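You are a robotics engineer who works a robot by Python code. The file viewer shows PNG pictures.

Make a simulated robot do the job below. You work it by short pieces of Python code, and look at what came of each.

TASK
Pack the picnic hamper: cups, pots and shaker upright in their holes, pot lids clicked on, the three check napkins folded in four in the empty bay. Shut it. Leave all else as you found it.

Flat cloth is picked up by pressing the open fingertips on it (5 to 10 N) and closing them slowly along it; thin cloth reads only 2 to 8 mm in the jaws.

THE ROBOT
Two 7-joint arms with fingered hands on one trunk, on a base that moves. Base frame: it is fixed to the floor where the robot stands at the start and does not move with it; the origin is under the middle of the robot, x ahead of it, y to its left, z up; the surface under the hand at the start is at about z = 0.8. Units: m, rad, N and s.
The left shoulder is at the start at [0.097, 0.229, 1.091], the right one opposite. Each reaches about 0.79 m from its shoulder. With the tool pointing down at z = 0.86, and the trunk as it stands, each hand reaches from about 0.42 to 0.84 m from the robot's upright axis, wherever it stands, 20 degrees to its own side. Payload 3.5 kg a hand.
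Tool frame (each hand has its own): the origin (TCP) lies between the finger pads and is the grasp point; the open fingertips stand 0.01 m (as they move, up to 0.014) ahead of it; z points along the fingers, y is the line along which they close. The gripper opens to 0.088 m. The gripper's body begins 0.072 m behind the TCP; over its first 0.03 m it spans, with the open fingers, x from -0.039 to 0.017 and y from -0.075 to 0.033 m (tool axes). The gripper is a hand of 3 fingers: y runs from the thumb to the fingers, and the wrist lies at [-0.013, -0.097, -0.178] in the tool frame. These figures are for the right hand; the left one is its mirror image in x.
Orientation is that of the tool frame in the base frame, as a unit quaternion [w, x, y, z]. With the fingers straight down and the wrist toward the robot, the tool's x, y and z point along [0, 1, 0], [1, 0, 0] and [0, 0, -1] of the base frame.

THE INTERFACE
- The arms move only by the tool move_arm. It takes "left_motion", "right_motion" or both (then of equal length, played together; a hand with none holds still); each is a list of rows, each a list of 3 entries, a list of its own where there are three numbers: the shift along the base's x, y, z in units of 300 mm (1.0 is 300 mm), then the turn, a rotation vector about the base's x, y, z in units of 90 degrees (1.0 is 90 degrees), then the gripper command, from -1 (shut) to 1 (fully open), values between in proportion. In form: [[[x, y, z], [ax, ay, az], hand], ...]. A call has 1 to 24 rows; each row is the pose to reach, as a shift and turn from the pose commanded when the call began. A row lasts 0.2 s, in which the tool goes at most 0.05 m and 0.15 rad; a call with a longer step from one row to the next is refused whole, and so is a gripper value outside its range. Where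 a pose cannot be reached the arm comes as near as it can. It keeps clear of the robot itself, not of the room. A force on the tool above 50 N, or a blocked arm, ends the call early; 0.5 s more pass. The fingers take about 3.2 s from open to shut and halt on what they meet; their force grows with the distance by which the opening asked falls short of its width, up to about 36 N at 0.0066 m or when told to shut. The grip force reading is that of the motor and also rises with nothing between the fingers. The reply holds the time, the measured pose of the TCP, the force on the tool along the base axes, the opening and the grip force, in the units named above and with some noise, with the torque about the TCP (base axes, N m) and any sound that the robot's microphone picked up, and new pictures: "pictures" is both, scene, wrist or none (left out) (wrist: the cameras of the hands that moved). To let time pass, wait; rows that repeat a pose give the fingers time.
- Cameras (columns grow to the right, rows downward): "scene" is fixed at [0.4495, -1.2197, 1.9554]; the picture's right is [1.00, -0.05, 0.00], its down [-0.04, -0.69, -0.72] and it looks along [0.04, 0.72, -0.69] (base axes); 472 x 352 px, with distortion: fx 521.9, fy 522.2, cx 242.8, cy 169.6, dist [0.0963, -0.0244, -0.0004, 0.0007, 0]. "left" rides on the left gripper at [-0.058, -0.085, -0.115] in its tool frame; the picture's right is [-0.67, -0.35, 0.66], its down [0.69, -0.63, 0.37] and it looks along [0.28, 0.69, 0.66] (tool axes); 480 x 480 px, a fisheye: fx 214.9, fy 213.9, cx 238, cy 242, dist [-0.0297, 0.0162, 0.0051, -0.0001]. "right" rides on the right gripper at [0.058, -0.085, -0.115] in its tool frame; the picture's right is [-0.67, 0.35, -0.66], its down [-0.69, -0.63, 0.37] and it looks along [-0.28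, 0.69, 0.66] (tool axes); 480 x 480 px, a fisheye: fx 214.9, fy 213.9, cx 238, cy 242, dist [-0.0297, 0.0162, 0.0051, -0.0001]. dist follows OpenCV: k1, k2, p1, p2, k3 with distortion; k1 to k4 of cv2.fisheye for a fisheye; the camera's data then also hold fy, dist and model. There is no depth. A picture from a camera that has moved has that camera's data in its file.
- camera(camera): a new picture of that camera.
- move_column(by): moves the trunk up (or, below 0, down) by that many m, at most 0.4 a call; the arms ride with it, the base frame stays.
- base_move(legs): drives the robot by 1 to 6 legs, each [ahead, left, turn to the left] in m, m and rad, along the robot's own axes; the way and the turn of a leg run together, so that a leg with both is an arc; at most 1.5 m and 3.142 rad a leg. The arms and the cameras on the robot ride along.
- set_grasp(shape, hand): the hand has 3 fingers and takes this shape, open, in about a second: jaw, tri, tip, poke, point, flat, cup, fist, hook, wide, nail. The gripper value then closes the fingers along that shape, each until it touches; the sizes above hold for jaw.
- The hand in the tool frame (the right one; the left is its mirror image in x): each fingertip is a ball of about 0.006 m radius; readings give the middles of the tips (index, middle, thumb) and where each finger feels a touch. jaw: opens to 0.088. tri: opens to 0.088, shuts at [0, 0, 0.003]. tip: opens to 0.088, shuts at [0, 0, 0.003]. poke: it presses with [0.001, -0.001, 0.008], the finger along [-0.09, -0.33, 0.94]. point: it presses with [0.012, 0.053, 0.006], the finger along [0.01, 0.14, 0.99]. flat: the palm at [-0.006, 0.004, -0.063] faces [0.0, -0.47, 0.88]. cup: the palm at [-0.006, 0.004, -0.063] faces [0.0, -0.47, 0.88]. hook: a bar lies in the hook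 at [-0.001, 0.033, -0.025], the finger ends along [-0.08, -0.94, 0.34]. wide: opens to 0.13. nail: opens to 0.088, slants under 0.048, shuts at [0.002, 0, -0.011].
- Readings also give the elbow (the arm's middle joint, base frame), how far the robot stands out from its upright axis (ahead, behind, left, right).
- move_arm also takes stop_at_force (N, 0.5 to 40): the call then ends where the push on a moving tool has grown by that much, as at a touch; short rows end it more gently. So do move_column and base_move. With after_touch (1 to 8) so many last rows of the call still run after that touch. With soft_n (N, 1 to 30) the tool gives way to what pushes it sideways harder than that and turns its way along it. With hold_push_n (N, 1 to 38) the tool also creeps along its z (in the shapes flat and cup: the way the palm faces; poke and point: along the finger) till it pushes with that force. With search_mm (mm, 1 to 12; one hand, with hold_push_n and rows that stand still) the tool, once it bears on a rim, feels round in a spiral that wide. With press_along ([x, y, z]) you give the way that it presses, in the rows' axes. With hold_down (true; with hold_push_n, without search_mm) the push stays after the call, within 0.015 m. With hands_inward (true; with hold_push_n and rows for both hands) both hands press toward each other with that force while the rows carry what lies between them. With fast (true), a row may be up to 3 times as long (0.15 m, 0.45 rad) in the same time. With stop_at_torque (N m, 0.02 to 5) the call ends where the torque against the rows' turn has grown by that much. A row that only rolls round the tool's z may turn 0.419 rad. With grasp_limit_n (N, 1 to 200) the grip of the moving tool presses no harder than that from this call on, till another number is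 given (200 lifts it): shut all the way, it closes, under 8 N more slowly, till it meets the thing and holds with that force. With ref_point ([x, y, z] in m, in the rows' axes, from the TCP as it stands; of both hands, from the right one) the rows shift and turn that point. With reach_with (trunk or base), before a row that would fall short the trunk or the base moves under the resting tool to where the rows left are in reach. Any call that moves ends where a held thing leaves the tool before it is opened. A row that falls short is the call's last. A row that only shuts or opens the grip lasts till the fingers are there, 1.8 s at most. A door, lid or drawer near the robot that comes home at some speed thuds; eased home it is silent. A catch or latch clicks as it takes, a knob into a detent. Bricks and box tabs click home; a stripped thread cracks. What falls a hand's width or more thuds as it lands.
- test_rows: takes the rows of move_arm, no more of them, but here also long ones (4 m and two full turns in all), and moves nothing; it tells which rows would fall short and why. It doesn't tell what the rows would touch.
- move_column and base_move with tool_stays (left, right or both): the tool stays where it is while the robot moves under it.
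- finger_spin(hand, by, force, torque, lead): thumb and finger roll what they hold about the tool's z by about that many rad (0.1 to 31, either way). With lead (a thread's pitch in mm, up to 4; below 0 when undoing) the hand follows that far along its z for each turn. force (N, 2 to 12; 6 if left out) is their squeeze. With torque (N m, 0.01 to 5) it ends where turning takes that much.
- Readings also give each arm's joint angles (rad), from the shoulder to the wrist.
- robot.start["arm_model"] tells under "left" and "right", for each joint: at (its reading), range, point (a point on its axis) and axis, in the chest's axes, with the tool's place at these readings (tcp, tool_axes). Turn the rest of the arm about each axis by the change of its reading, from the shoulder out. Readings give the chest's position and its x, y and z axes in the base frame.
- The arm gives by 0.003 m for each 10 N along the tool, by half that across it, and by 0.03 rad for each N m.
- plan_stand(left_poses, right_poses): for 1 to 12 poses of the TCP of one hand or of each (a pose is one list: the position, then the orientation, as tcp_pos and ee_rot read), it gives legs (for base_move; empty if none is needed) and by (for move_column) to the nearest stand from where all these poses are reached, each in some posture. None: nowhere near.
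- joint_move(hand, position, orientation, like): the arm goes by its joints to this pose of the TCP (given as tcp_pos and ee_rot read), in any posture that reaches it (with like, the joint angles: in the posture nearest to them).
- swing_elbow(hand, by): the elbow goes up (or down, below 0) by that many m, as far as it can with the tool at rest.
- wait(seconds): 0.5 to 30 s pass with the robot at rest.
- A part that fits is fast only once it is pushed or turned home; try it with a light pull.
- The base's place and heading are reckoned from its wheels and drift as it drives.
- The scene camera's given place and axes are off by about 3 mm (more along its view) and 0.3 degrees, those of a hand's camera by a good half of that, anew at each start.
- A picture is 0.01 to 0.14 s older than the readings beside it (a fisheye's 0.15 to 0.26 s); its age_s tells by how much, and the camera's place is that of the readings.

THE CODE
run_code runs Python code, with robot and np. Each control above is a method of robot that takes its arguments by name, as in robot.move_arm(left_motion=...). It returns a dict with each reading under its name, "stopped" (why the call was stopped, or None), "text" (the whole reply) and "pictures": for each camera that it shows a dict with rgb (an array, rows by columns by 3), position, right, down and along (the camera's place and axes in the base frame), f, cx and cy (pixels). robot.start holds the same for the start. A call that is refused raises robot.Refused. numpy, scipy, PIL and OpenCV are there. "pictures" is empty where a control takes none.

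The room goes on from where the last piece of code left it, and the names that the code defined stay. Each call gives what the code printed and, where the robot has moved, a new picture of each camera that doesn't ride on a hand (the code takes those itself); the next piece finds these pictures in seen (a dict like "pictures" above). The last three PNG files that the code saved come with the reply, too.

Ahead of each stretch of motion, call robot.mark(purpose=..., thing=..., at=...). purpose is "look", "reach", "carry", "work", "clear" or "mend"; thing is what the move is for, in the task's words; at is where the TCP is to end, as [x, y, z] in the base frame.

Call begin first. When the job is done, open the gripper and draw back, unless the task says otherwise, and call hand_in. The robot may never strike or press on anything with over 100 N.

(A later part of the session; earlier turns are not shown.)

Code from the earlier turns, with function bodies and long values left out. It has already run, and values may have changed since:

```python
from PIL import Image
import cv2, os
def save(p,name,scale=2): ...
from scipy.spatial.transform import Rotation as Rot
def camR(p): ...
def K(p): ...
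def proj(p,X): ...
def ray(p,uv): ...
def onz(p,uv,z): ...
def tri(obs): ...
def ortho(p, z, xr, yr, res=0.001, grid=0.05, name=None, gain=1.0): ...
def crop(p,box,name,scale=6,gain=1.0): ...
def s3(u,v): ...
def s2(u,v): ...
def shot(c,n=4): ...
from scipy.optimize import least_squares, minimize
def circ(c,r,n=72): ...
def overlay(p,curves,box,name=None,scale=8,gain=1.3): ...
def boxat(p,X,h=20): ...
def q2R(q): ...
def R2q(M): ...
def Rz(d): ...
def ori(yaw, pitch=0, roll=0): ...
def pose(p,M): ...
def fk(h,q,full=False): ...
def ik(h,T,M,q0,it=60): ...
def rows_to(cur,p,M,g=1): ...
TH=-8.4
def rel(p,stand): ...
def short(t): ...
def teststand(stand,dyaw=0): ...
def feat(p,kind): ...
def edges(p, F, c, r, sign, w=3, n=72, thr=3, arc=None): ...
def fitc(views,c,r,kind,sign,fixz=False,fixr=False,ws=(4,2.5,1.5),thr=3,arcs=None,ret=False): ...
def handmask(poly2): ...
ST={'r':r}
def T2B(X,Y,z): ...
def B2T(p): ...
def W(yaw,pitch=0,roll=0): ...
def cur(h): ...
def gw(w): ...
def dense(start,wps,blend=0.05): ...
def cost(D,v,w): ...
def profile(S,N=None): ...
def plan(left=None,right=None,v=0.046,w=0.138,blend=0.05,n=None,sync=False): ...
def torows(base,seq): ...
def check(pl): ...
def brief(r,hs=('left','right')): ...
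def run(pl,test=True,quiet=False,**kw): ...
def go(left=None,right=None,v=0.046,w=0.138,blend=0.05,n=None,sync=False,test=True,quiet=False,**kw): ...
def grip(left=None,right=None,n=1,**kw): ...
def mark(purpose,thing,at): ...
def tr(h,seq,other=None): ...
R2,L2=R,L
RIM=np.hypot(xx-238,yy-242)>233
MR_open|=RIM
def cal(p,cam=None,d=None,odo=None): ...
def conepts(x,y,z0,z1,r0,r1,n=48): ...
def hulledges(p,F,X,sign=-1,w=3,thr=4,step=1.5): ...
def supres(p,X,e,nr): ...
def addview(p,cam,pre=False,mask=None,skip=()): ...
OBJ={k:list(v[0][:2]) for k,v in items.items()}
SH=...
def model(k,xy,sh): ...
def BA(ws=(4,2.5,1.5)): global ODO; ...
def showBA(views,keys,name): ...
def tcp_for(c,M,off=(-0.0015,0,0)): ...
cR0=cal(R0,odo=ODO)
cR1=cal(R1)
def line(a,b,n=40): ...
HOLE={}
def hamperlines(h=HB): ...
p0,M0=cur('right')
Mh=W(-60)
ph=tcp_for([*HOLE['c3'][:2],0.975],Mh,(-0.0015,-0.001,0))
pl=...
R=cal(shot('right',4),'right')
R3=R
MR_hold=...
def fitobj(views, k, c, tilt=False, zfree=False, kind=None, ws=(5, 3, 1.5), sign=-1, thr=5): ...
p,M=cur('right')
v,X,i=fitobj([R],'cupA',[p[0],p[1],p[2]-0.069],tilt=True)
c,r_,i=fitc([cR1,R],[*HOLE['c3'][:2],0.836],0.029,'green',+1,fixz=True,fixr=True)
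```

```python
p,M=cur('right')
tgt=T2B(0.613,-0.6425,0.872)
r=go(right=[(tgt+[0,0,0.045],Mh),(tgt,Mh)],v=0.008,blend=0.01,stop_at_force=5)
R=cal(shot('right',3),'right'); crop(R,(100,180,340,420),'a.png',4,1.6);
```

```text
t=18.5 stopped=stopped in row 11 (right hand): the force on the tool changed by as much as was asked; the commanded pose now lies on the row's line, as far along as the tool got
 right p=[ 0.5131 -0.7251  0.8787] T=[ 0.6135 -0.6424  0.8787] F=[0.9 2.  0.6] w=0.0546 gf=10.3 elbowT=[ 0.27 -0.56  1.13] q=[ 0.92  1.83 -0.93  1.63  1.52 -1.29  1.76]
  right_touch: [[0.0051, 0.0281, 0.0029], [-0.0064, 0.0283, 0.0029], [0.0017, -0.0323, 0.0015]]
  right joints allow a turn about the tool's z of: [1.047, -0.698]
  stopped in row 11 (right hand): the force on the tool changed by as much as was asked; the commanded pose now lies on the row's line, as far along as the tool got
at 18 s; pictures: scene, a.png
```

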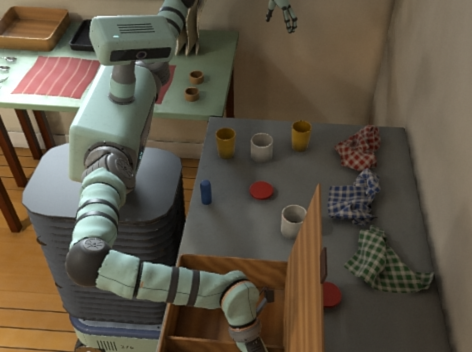

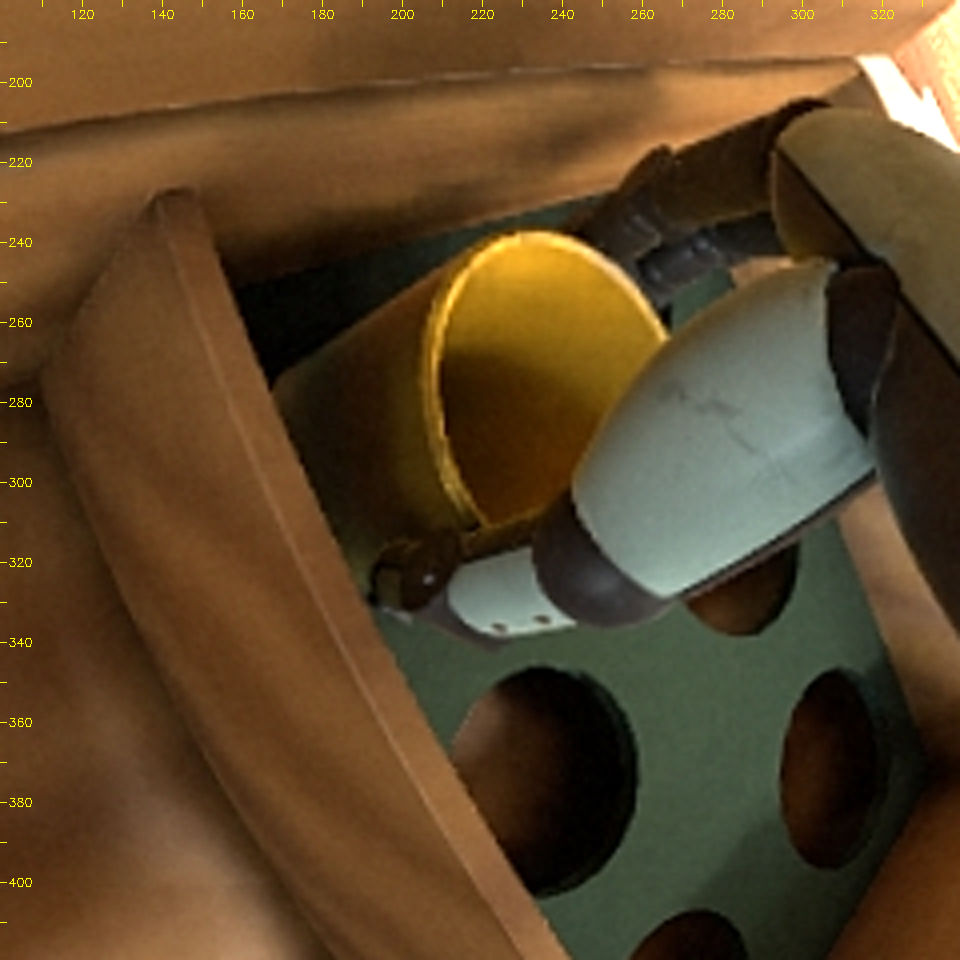

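```python
def Tz(p,z): return np.array([p[0],p[1],z])
p,M=cur('right')
mark('clear','cup',Tz(p,0.94))
r=grip(right=gw(0.074))
Mb=W(60); pb=tcp_for([*OBJ['cupB'],0.873],Mb)
mark('reach','cup',pb)
r=go(right=[(Tz(p,0.965),M),(T2B(0.57,-0.33,0.985),W(0),gw(0.082)),(Tz(pb,0.965),Mb),(Tz(pb,0.925),Mb)],blend=[0.04,0.15,0.035],v=0.049,w=0.146)
R=shot('right',3); R['cam']='right'; R4=R; Rc=cal(R); Rc['mask']=MR_open
v,X,i=fitobj([Rc],'cupB',[*OBJ['cupB'],SH['zt']]); print(v.round(4),OBJ['cupB'],i)
overlay(Rc,[X[::2]],(60,140,360,440),'a.png',3,1.4);
```

```text
t=19.6 stopped=None
 right p=[ 0.5131 -0.7254  0.878 ] T=[ 0.6136 -0.6427  0.878 ] F=[-0.9  1.  -0.5] w=0.0738 gf=0.1 elbowT=[ 0.27 -0.56  1.13] q=[ 0.92  1.83 -0.93  1.63  1.52 -1.29  1.76]
  left_mean force: [1.16, -0.05, 1.05]
  right_mean force: [-0.32, 1.37, 0.03]
  right joints allow a turn about the tool's z of: [1.047, -0.698]
t=25.0 stopped=None
 right p=[0.4632 0.0568 0.9254] T=[0.4499 0.1239 0.9254] F=[ 0.4 -0.4  0.3] w=0.0808 gf=0.0 elbowT=[ 0.52 -0.23  1.04] q=[ 1.7   0.29 -1.08  2.04  1.53 -1.74  1.53]
  right joints allow a turn about the tool's z of: [1.047, -2.094]
[ 0.4638  0.0563  0.8043 -0.      0.    ] [0.46402322 0.05607802] {'n': [132], 'med': 0.13}
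at 25 s; pictures: scene, a.png
```

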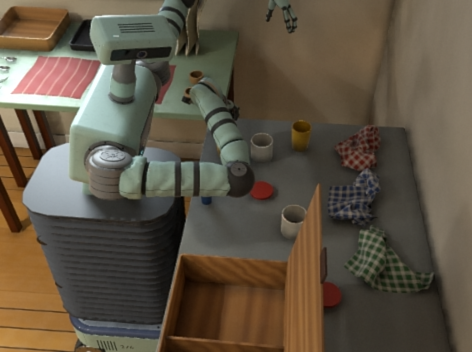

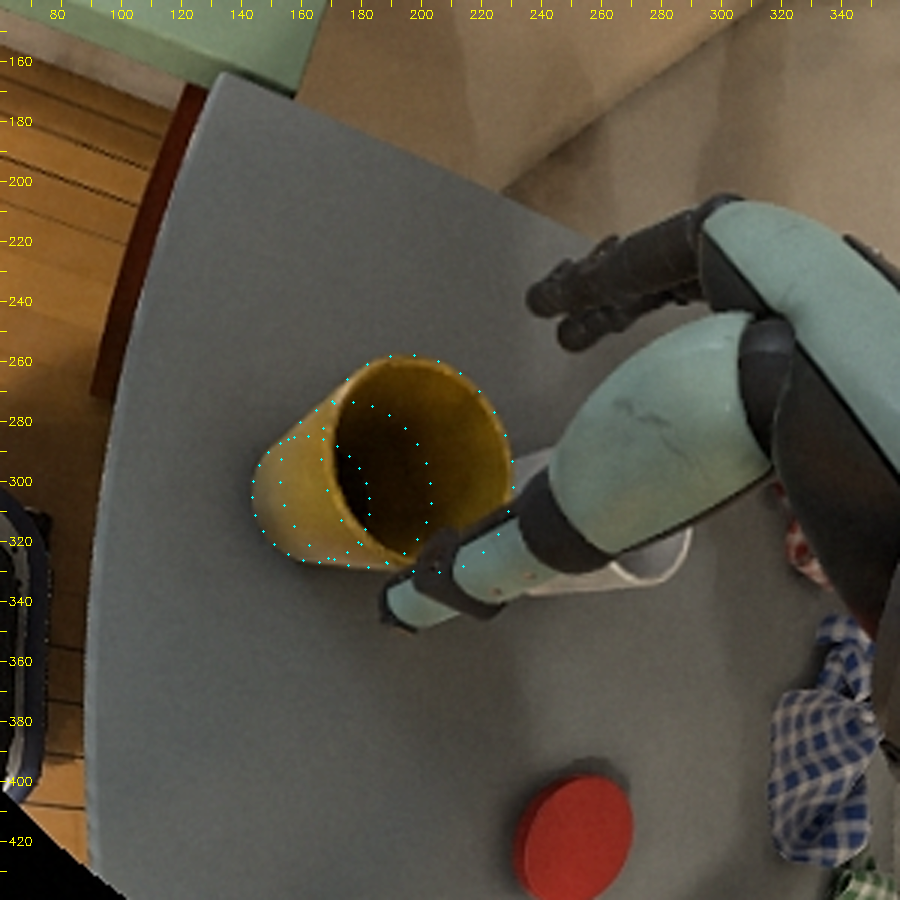

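```python
r=go(right=[(pb,Mb)],v=0.03,quiet=True)
r=grip(right=-1,grasp_limit_n=10)
p0,M0=cur('right')
HT={'c1':(0.4416,-0.640),'c2':(0.527,-0.640),'c3':(0.612,-0.640),'p1':(0.4486,-0.740),'p2':(0.5484,-0.740),'s':(0.623,-0.740)}
Mh=W(-55); ph=tcp_for(T2B(*HT['c2'],0.935),Mh,(-0.0015,-0.001,0))
mark('carry','cup',Tz(ph,0.879))
r=go(right=[(Tz(p0,1.0),M0),(T2B(0.55,-0.30,1.03),W(0)),(Tz(ph,1.025),Mh),(ph,Mh)],blend=[0.05,0.15,0.035],v=0.0495,w=0.146)
R=cal(shot('right',4),'right'); R5=R; R['mask']=MR_hold
p,M=cur('right')
v,X,i=fitobj([R],'cupA',[p[0],p[1],p[2]-0.069],tilt=True,thr=2); print(B2T(v[:3]).round(4),np.degrees(v[3:]),i)
HR={'c1':.0287,'c2':.0287,'c3':.0287,'p1':.036,'p2':.036,'s':.016}
overlay(R,[circ(T2B(*HT[k],0.838),HR[k],48) for k in HT]+[X[:48],X[96:]],(60,140,360,440),'a.png',4,1.6);
```

```text
t=28.1 stopped=None
 right p=[0.4627 0.0572 0.8726] T=[0.4494 0.1242 0.8726] F=[-1.1  0.1  0.4] w=0.0542 gf=9.8 elbowT=[ 0.51 -0.23  1.  ] q=[ 1.59  0.26 -1.18  2.04  1.36 -1.7   1.52]
  left_mean force: [1.77, 0.93, 1.48]
  right_mean force: [-1.1, 0.1, 0.37]
  right_touch: [[0.0046, 0.0296, 0.0024], [-0.0082, 0.0299, 0.0029], [0.0014, -0.0298, 0.0023]]
  right joints allow a turn about the tool's z of: [1.047, -2.269]
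t=33.8 stopped=None
 right p=[ 0.4299 -0.7102  0.9351] T=[ 0.529  -0.6398  0.9351] F=[-0.6 -0.9 -1.6] w=0.0542 gf=9.9 elbowT=[ 0.19 -0.54  1.2 ] q=[ 1.12  2.22 -1.2   1.92  1.62 -1.08  1.58]
  right_touch: [[0.0047, 0.0296, 0.0027], [-0.0074, 0.03, 0.0032], [0.0012, -0.029, 0.0021]]
  right joints allow a turn about the tool's z of: [1.047, -1.571]
[ 0.527  -0.6402  0.8661] [ 0.84530446 -0.48461387] {'n': [73], 'med': 0.11}
at 34 s; pictures: scene, a.png
```

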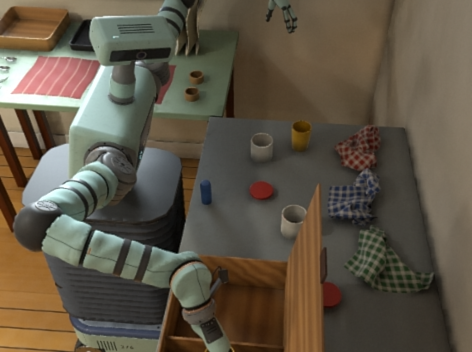

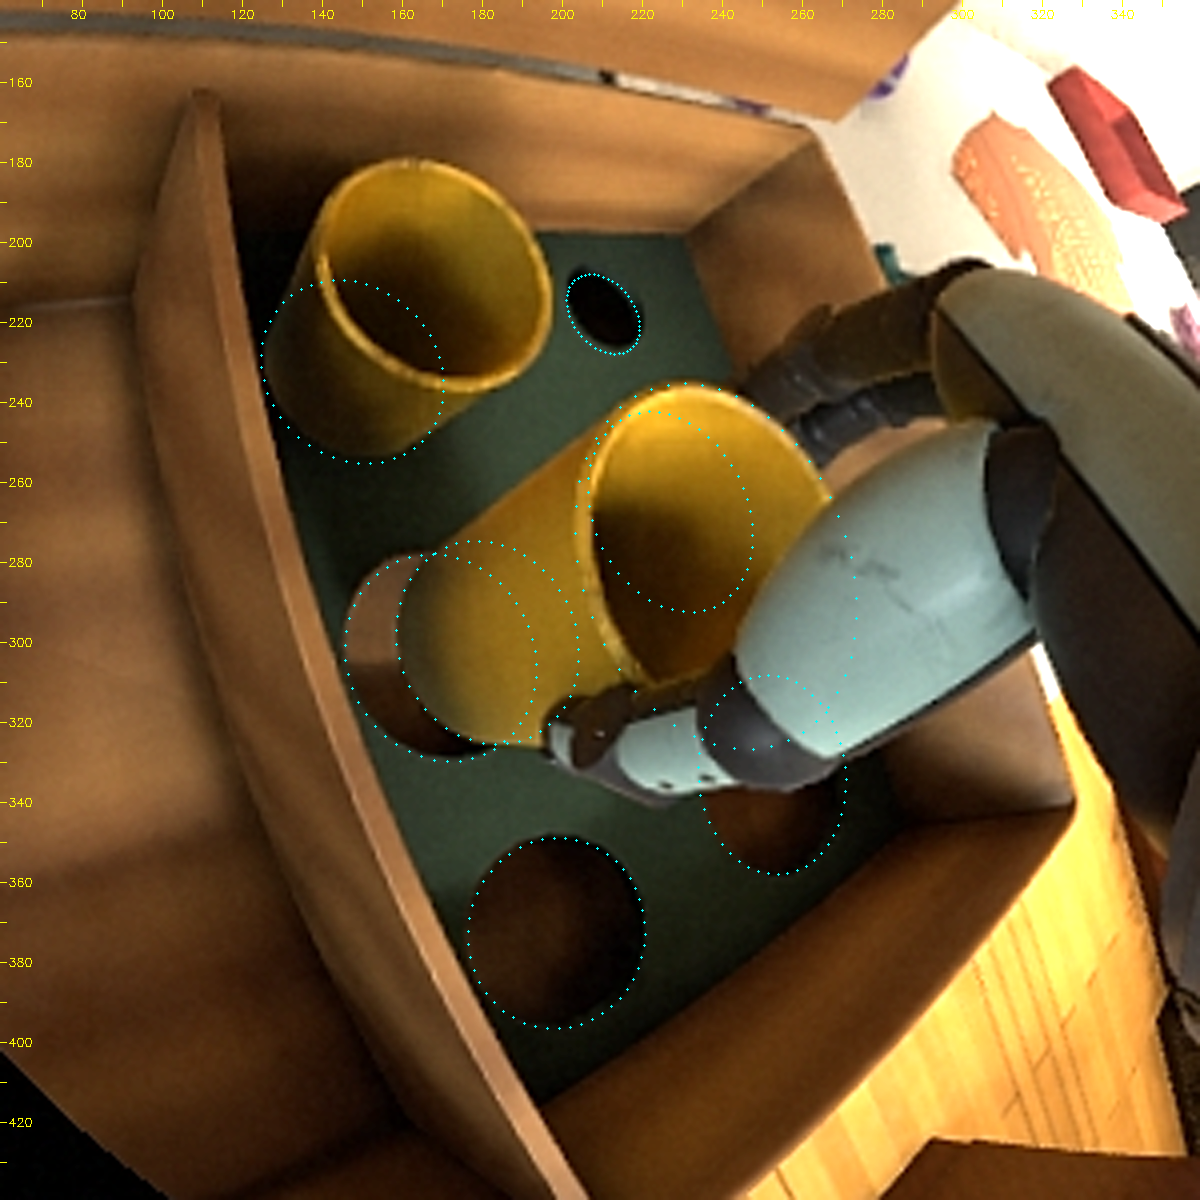

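```python
r=go(right=[(Tz(ph,0.874),Mh)],v=0.008,stop_at_force=5)
p,M=cur('right')
assert p[2]<0.882
mark('clear','cup',Tz(p,0.94))
r=grip(right=gw(0.074))
Mb=W(50); pb=tcp_for([*OBJ['cupC'],0.873],Mb)
mark('reach','cup',pb)
r=go(right=[(Tz(p,0.965),M),(T2B(0.57,-0.28,0.985),W(5),gw(0.082)),(Tz(pb,0.96),Mb),(Tz(pb,0.925),Mb)],blend=[0.04,0.15,0.035],v=0.0495,w=0.146)
R=shot('right',3); R['cam']='right'; R6=R; Rc=cal(R); Rc['mask']=MR_open
v,X,i=fitobj([Rc],'cupC',[*OBJ['cupC'],SH['zt']]); print(v.round(4),OBJ['cupC'],i)
overlay(Rc,[X[::2]],(0,0,480,480),'a.png',2,1.4);
```

```text
t=37.0 stopped=stopped in row 10 (right hand): the force on the tool changed by as much as was asked; the commanded pose now lies on the row's line, as far along as the tool got
 right p=[ 0.4298 -0.7103  0.8789] T=[ 0.529  -0.6399  0.8789] F=[-0.5  0.8  1.5] w=0.0542 gf=10.1 elbowT=[ 0.21 -0.55  1.19] q=[ 1.04  2.15 -1.27  1.94  1.42 -0.96  1.71]
  right_touch: [[0.0048, 0.0295, 0.0031], [-0.0082, 0.0304, 0.0031], [0.001, -0.0303, 0.0021]]
  right joints allow a turn about the tool's z of: [1.047, -0.349]
  stopped in row 10 (right hand): the force on the tool changed by as much as was asked; the commanded pose now lies on the row's line, as far along as the tool got
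t=38.1 stopped=None
 right p=[ 0.4287 -0.7108  0.8785] T=[ 0.5279 -0.6405  0.8785] F=[-0.1  0.2  1.9] w=0.0731 gf=0.1 elbowT=[ 0.2  -0.55  1.19] q=[ 1.04  2.15 -1.28  1.93  1.44 -0.95  1.7 ]
  left_mean force: [1.06, -0.52, 1.19]
  right_mean force: [-0.34, 0.48, 1.75]
  right joints allow a turn about the tool's z of: [1.047, -0.349]
t=43.5 stopped=None
 right p=[0.7093 0.0771 0.9252] T=[0.6904 0.1799 0.9252] F=[1.4 0.7 0.1] w=0.0829 gf=0.2 elbowT=[ 0.5  -0.16  1.06] q=[ 1.8   0.06 -0.96  0.93  1.47 -1.37  0.72]
  right joints allow a turn about the tool's z of: [0.698, -0.524]
[0.7097 0.0768 0.8043 0.     0.    ] [0.70960568 0.07626598] {'n': [136], 'med': 0.12}
at 43 s; pictures: scene, a.png
```

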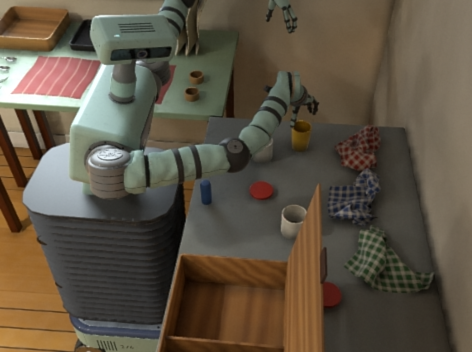

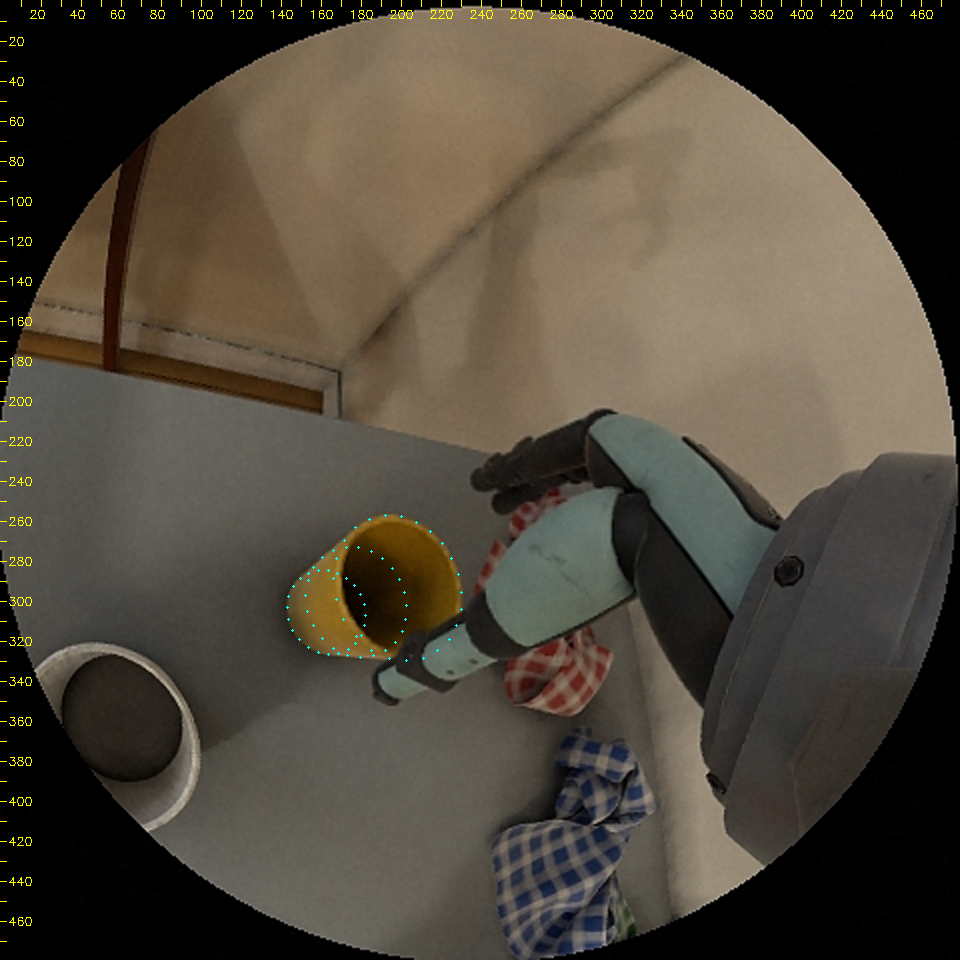

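```python
r=go(right=[(pb,Mb)],v=0.03,quiet=True)
r=grip(right=-1,grasp_limit_n=10)
p0,M0=cur('right')
Mh=W(-75); ph=tcp_for(T2B(*HT['c1'],0.935),Mh,(-0.0015,-0.0005,0))
mark('carry','cup',Tz(ph,0.879))
pl=plan(right=[(Tz(p0,0.99),M0),(T2B(0.57,-0.30,1.02),W(0)),(Tz(ph,1.02),Mh),(ph,Mh)],blend=[0.06,0.2,0.035],v=0.056,w=0.15)
print(len(pl['right']),check(pl))
r=run(pl,fast=True)
R=cal(shot('right',4),'right'); R7=R; R['mask']=MR_hold
p,M=cur('right')
v,X,i=fitobj([R],'cupA',[p[0],p[1],p[2]-0.069],tilt=True,thr=2); print(B2T(v[:3]).round(4),np.degrees(v[3:]),i)
overlay(R,[circ(T2B(*HT[k],0.838),HR[k],48) for k in HT]+[X[:48],X[96:]],(60,100,360,400),'a.png',4,1.6);
```

```text
t=47.3 stopped=None
 right p=[0.7082 0.078  0.8732] T=[0.6892 0.1806 0.8732] F=[0.9 0.1 0.9] w=0.0560 gf=10.3 elbowT=[ 0.5  -0.15  1.03] q=[ 1.71  0.03 -1.    0.92  1.38 -1.29  0.7 ]
  left_mean force: [0.02, 0.45, -0.46]
  right_mean force: [0.89, 0.18, 1.06]
  right_touch: [[0.0054, 0.0279, 0.0025], [-0.0078, 0.0282, 0.0027], [0.0001, -0.0321, 0.0025]]
  right joints allow a turn about the tool's z of: [0.698, -0.524]
23 []
t=53.0 stopped=None
 right p=[ 0.3451 -0.6981  0.9348] T=[ 0.4434 -0.6402  0.9348] F=[-0.1 -0.7  0.4] w=0.0560 gf=9.8 elbowT=[ 0.14 -0.52  1.22] q=[ 1.19  2.41 -1.32  2.13  1.62 -1.26  1.97]
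  right_touch: [[0.0049, 0.0269, 0.0034], [-0.0086, 0.0268, 0.0023], [0.0015, -0.0322, 0.0031]]
  right joints allow a turn about the tool's z of: [0.873, -2.443]
[ 0.4427 -0.637   0.8658] [-0.43390677 -1.0282616 ] {'n': [97], 'med': 0.17}
at 53 s; pictures: scene, a.png
```

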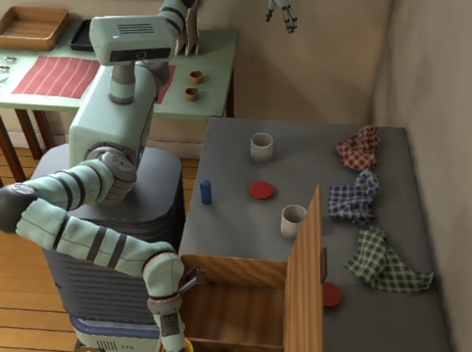

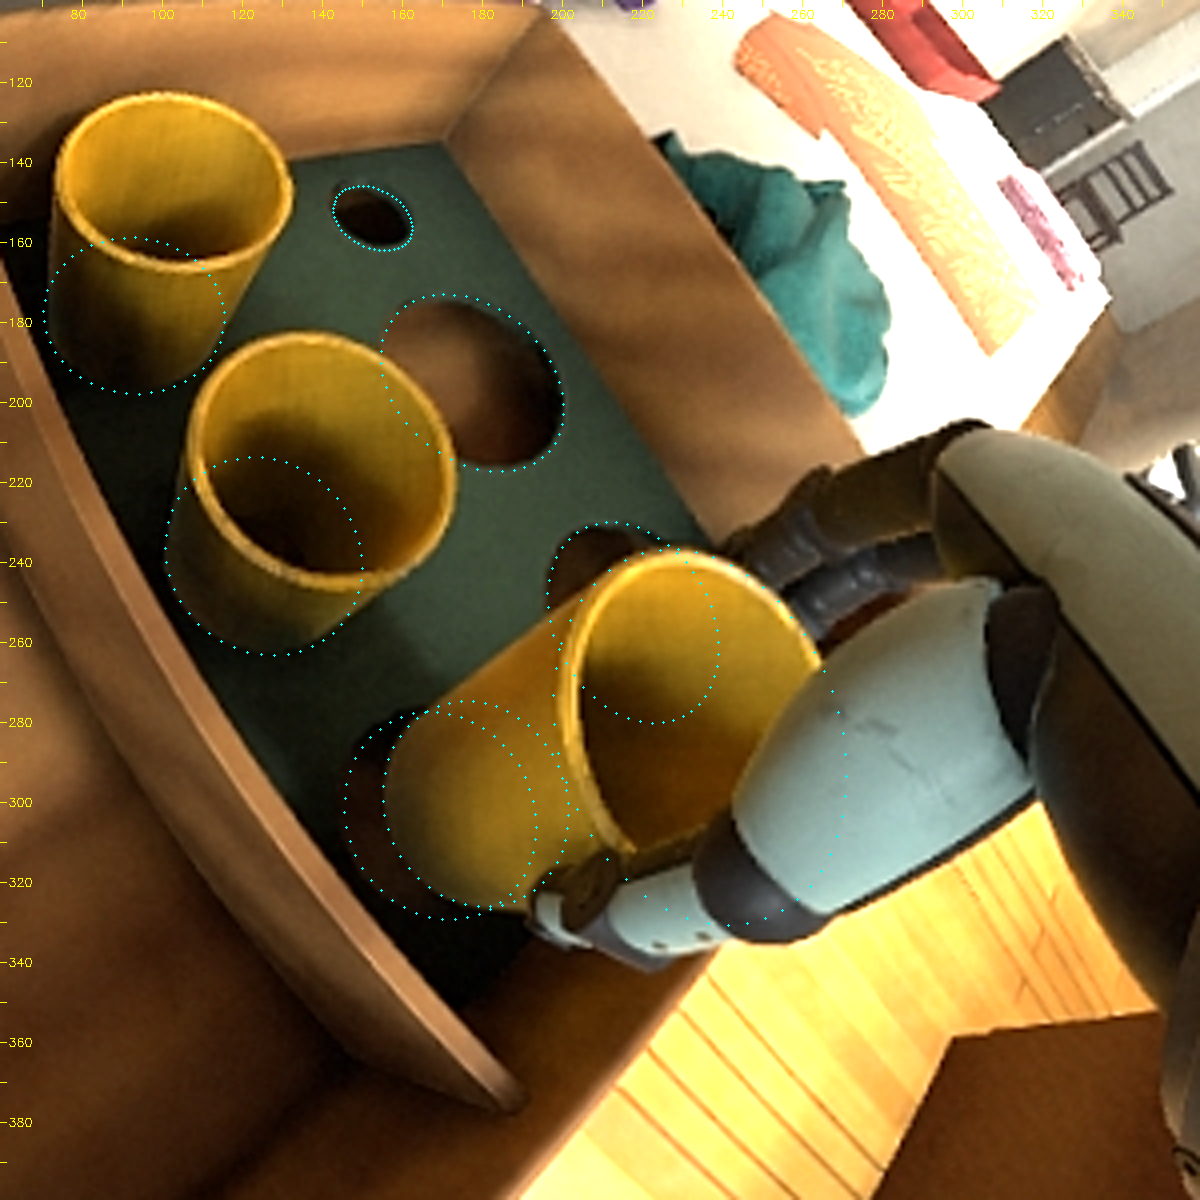

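```python
tg=ph+Rz(TH)@np.array([-0.001,-0.0028,0])
r=go(right=[(Tz(tg,0.915),Mh),(Tz(tg,0.874),Mh)],v=0.008,blend=0.01,stop_at_force=5)
p,M=cur('right')
assert p[2]<0.882
mark('clear','cup',Tz(p,0.94))
r=grip(right=gw(0.074))
def orthoT(p,z,xr,yr,res=0.001,grid=0.05,name=None,gain=1.0):
    q=dict(p); Q=Rz(-TH)
    for k in ('position','right','down','along'): q[k]=Q@p[k]
    return ortho(q,z,xr,yr,res,grid,name,gain)
ims=[orthoT(q,0.838,(0.38,0.68),(-0.82,-0.56),0.0005,0.02,gain=2.2) for q in (R3,R5,R7)]
Image.fromarray(np.hstack(ims)).save('a.png')
crop(R2,(170,190,340,370),'b.png',6,1.6); crop(R7,(170,190,340,370),'c.png',6,1.6);
```

```text
t=56.3 stopped=stopped in row 10 (right hand): the force on the tool changed by as much as was asked; the commanded pose now lies on the row's line, as far along as the tool got
 right p=[ 0.3441 -0.6998  0.8789] T=[ 0.4426 -0.642   0.8789] F=[0.9 0.6 1.1] w=0.0560 gf=10.0 elbowT=[ 0.16 -0.53  1.21] q=[ 1.16  2.32 -1.46  2.14  1.42 -1.15  2.1 ]
  right_touch: [[0.005, 0.028, 0.0029], [-0.0071, 0.0264, 0.0032], [0.0002, -0.0322, 0.0022]]
  right joints allow a turn about the tool's z of: [0.873, -0.698]
  stopped in row 10 (right hand): the force on the tool changed by as much as was asked; the commanded pose now lies on the row's line, as far along as the tool got
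t=57.5 stopped=None
 right p=[ 0.3438 -0.7003  0.8781] T=[ 0.4424 -0.6426  0.8781] F=[0.  0.1 0.3] w=0.0759 gf=0.0 elbowT=[ 0.16 -0.53  1.21] q=[ 1.16  2.32 -1.46  2.13  1.42 -1.14  2.1 ]
  left_mean force: [0.55, -0.04, 0.79]
  right_mean force: [0.33, 0.39, 0.59]
  right joints allow a turn about the tool's z of: [0.873, -0.698]
at 58 s; pictures: scene, a.png, b.png, c.png
```

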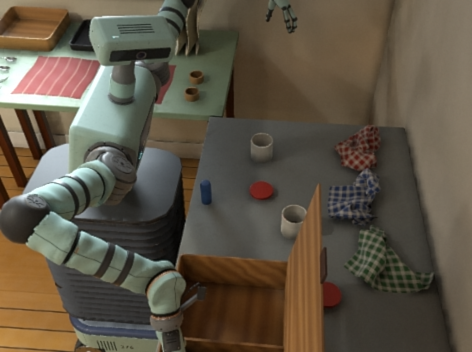

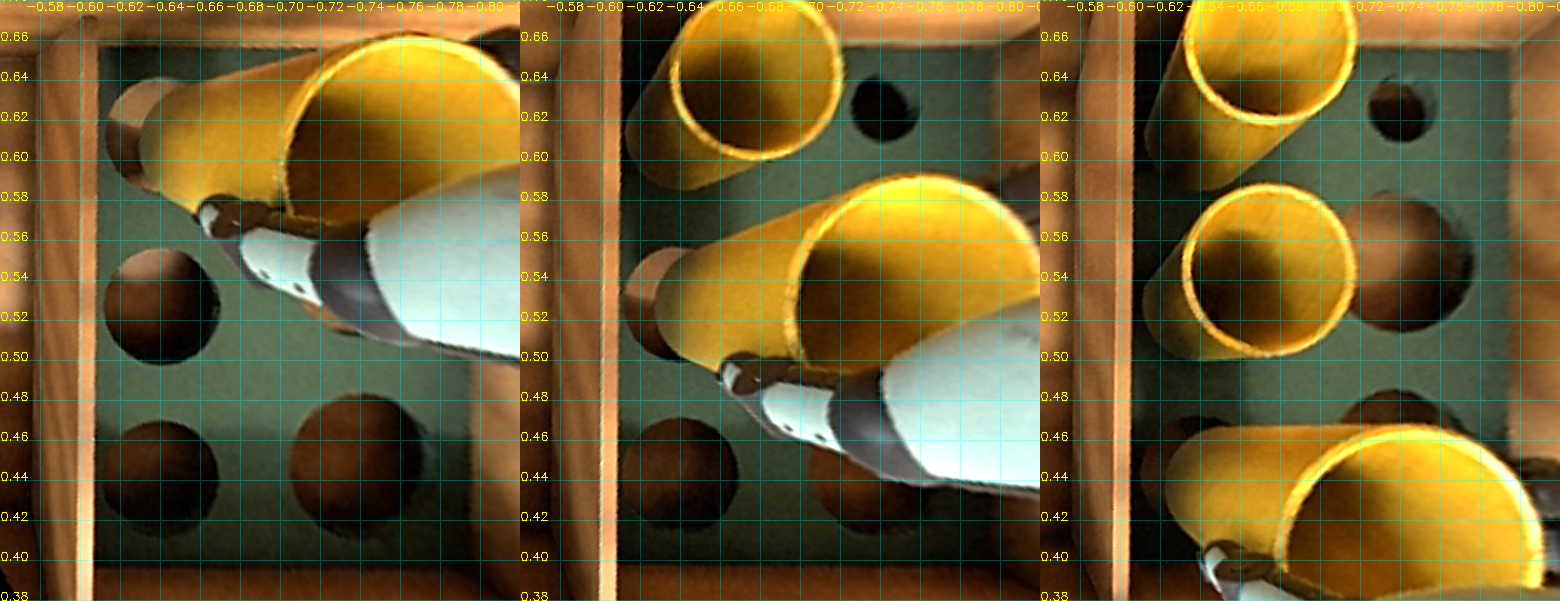

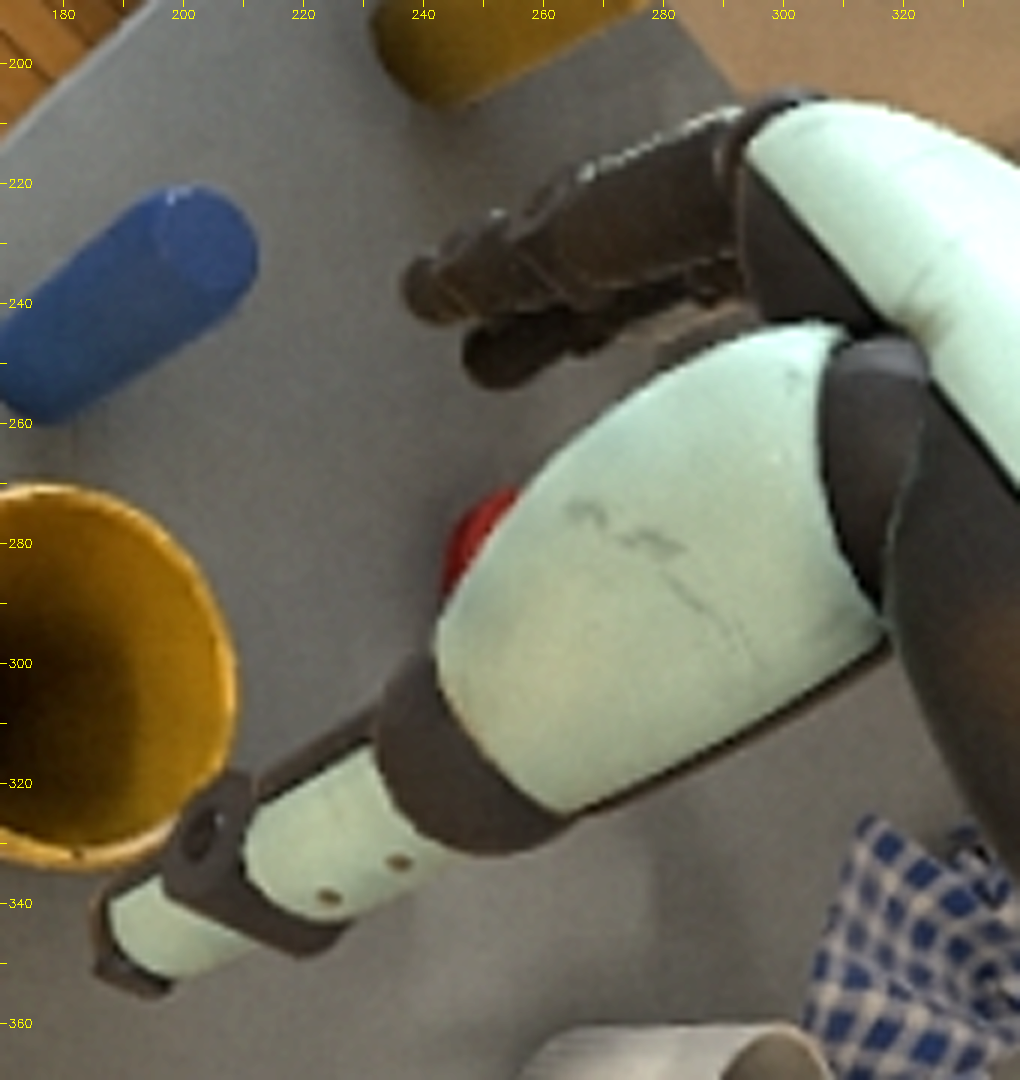

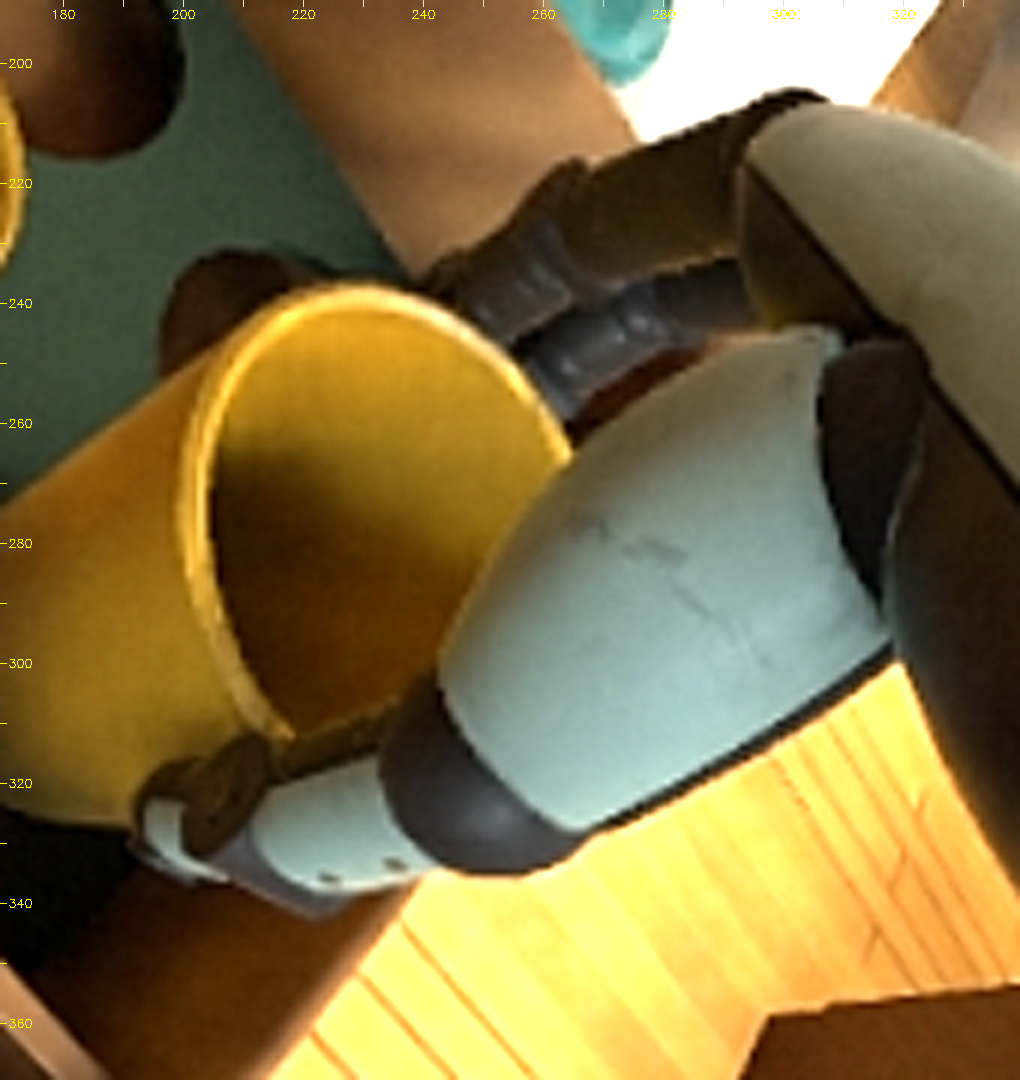

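```python
R8=cal(shot('right',4),'right'); R8['mask']=MR_open|MR_hold
p,M=cur('right')
Mb=W(50); pb=tcp_for([*OBJ['pot1'],0.857],Mb)
mark('reach','pot',pb)
r=go(right=[(Tz(p,0.97),M),(T2B(0.57,-0.30,0.985),W(0),1.0),(Tz(pb,0.95),Mb),(Tz(pb,0.905),Mb)],blend=[0.04,0.15,0.035],v=0.0495,w=0.146)
R=shot('right',3); R['cam']='right'; R9=R; Rc=cal(R); Rc['mask']=MR_open
v,X,i=fitobj([Rc],'pot1',[*OBJ['pot1'],SH['zt']]); print(v.round(4),OBJ['pot1'],i)
overlay(Rc,[X[:48],X[96:]],(100,200,300,400),'a.png',5,1.4)
R3['mask']=MR_hold
def polymask(p,X):
    m=np.zeros((480,480),np.uint8); uv=proj(p,X)
    if uv.min()<-500: return m>0
    cv2.fillConvexPoly(m,cv2.convexHull(uv.astype(np.int32)),1); return cv2.dilate(m,np.ones((7,7),np.uint8))>0
def cupmask(p,bots): 
    m=np.zeros((480,480),bool)
    for b in bots: m|=polymask(p,conepts(b[0],b[1],b[2],b[2]+0.086,0.026,0.032))
    return m
cb=lambda k,z=0.81:T2B(*HT[k],z)
HV=[]
for q,b in ((R3,[cb('c3',0.871)]),(R5,[cb('c3'),cb('c2',0.866)]),(R7,[cb('c3'),cb('c2'),cb('c1',0.866)]),(R8,[cb('c3'),cb('c2'),cb('c1')]),(cR0,[]),(cR1,[])):
    q=dict(q); q['mask']=q['mask']|cupmask(q,b); HV.append(q)
def fitholes(keys):
    v=np.r_[np.ravel([[*T2B(*HT[k],0)[:2],HR[k]] for k in keys]),0.838,0.006]
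    for w in (3,2):
        E=[[ray(q,e) if len(e) else np.zeros((0,3)) for e in [edges(q,feat(q,'green'),[v[3*i],v[3*i+1],v[-2]-v[-1]/2],v[3*i+2]-0.001,1,w,thr=4) for i in range(len(keys))]] for q in HV]
        def f(v):
            o=[]
            for q,Eq in zip(HV,E):
                for i,d in enumerate(Eq):
                    dd=[np.hypot(*((q['position']+d*((z-q['position'][2])/d[:,2])[:,None])[:,:2]-v[3*i:3*i+2]).T)-v[3*i+2] for z in (v[-2],v[-2]-v[-1])]
                    o.append(np.maximum(*dd)*215/np.linalg.norm(q['position']-[v[3*i],v[3*i+1],0.838]))
            return np.concatenate(o)
        s=least_squares(f,v,loss='cauchy',f_scale=0.3,x_scale=0.001); v=s.x
    for i,k in enumerate(keys): print(k,B2T([v[3*i],v[3*i+1],0])[:2].round(4),v[3*i+2].round(4),[len(e[i]) for e in E])
    print(v[-2:],np.median(abs(s.fun)))
    return v
vh=fitholes(['p1','p2','s','c1','c2'])
```

```text
t=63.1 stopped=None
 right p=[0.5782 0.0396 0.9054] T=[0.5662 0.1236 0.9054] F=[-0.6  0.1  0.3] w=0.0868 gf=0.1 elbowT=[ 0.52 -0.24  1.03] q=[ 1.67  0.33 -1.1   1.74  1.44 -1.59  1.32]
  right joints allow a turn about the tool's z of: [1.222, -1.92]
[ 0.5797  0.04    0.8027  0.     -0.    ] [0.57888593 0.03908855] {'n': [140], 'med': 0.12}
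p1 [ 0.4485 -0.7392] 0.0359 [68, 27, 15, 20, 62, 72]
p2 [ 0.5483 -0.7392] 0.0358 [7, 0, 50, 30, 72, 29]
s [ 0.6243 -0.7402] 0.0164 [0, 62, 72, 68, 72, 0]
c1 [ 0.4423 -0.6404] 0.0295 [68, 66, 21, 0, 50, 61]
c2 [ 0.5272 -0.6403] 0.029 [71, 28, 0, 0, 34, 28]
[0.83964608 0.0050485 ] 0.34715554444570484
at 63 s; pictures: scene, a.png
```

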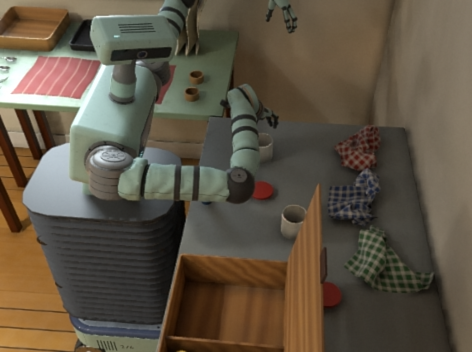

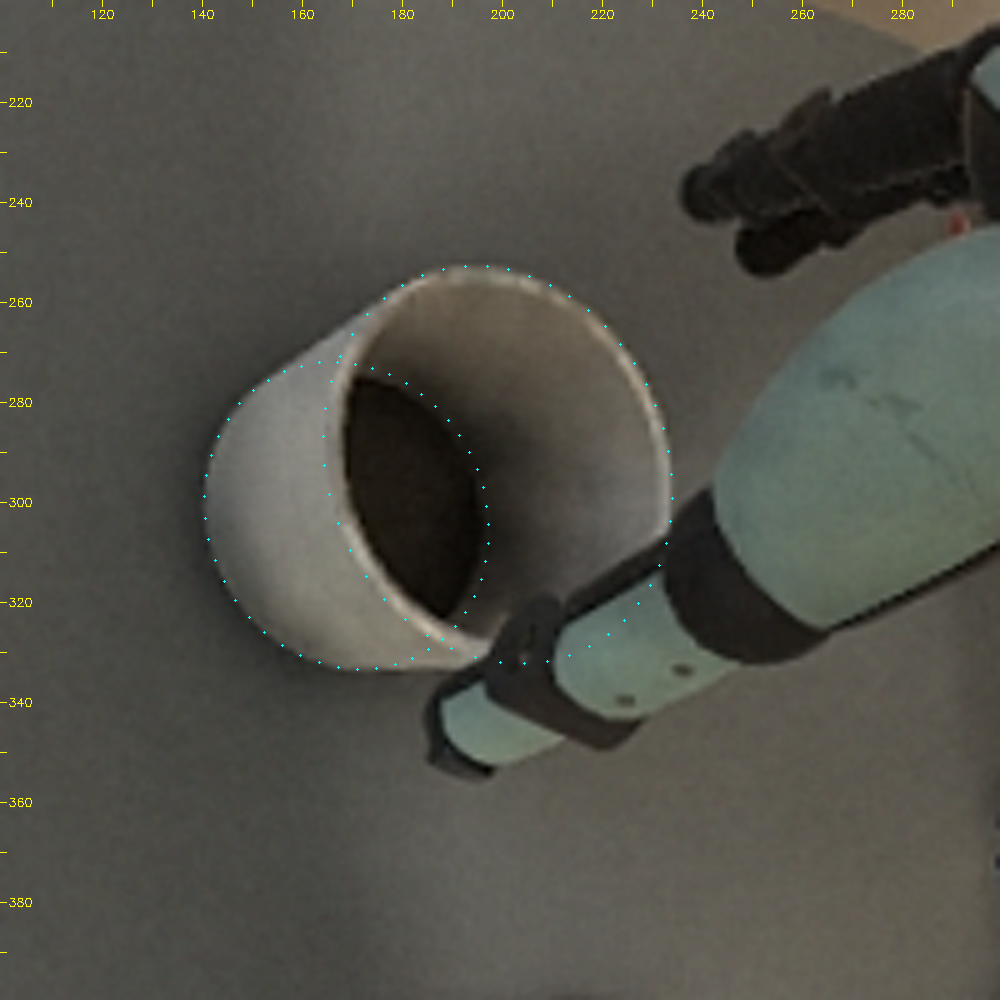

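```python
HT.update(p1=(0.4485,-0.7395),p2=(0.5485,-0.7395),s=(0.6245,-0.7402))
pb=tcp_for([0.5793,0.0396,0.857],Mb)
r=go(right=[(pb,Mb)],v=0.03,quiet=True)
r=grip(right=-1,grasp_limit_n=10)
def heldoff():
    t=np.array(ST['r']['right_fingertips']); return np.array([-0.0015,((t[0,1]+t[1,1])/2+t[2,1])/2+0.0003,0])
print(heldoff(),r['right_fingertips'])
p0,M0=cur('right')
Mh=W(-30); ph=tcp_for(T2B(*HT['p2'],0.91),Mh,heldoff())
mark('carry','pot',Tz(ph,0.863))
pl=plan(right=[(Tz(p0,0.97),M0),(T2B(0.56,-0.30,1.005),W(10)),(Tz(ph,1.0),Mh),(ph,Mh)],blend=[0.06,0.2,0.03],v=0.056,w=0.15)
print(len(pl['right']),check(pl))
r=run(pl,fast=True)
R=cal(shot('right',4),'right'); R10=R; R['mask']=MR_hold
p,M=cur('right')
v,X,i=fitobj([R],'pot1',[p[0],p[1],p[2]-0.0535],tilt=True,thr=3); print(B2T(v[:3]).round(4),np.degrees(v[3:]),i,heldoff())
overlay(R,[circ(T2B(*HT[k],0.8395),HR[k],48) for k in HT]+[X[:48],X[96:]],(100,180,320,400),'a.png',5,1.3);
```

```text
t=66.2 stopped=None
 right p=[0.578  0.0407 0.8568] T=[0.5659 0.1247 0.8568] F=[ 0.8 -0.2  1.5] w=0.0728 gf=9.9 elbowT=[ 0.52 -0.25  1.  ] q=[ 1.57  0.31 -1.15  1.73  1.31 -1.51  1.28]
  left_mean force: [0.31, -0.04, 1.51]
  right_mean force: [0.82, -0.21, 1.02]
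  right_touch: [[0.0049, 0.0335, -0.0132], [-0.0091, 0.0346, 0.0026], [0.0018, -0.0347, -0.0137]]
  right joints allow a turn about the tool's z of: [1.222, -1.92]
[-0.0015 -0.0004  0.    ] [[0.0047, 0.0418, 0.0053], [-0.0101, 0.0366, 0.003], [0.0, -0.0406, 0.0034]]
21 []
t=71.6 stopped=None
 right p=[ 0.4354 -0.8098  0.9096] T=[ 0.549  -0.7375  0.9096] F=[0.1 0.4 0.5] w=0.0735 gf=9.9 elbowT=[ 0.22 -0.56  1.17] q=[ 1.11  2.07 -1.38  1.39  2.19 -0.67  0.3 ]
  right_touch: [[0.0045, 0.0328, -0.013], [-0.0085, 0.0324, 0.0034], [0.0011, -0.0362, -0.0127]]
  right joints allow a turn about the tool's z of: [2.094, -0.524]
[ 0.5465 -0.7388  0.8561] [-0.93584632 -1.04044504] {'n': [105], 'med': 0.08} [-0.0015   -0.000425  0.      ]
at 72 s; pictures: scene, a.png
```

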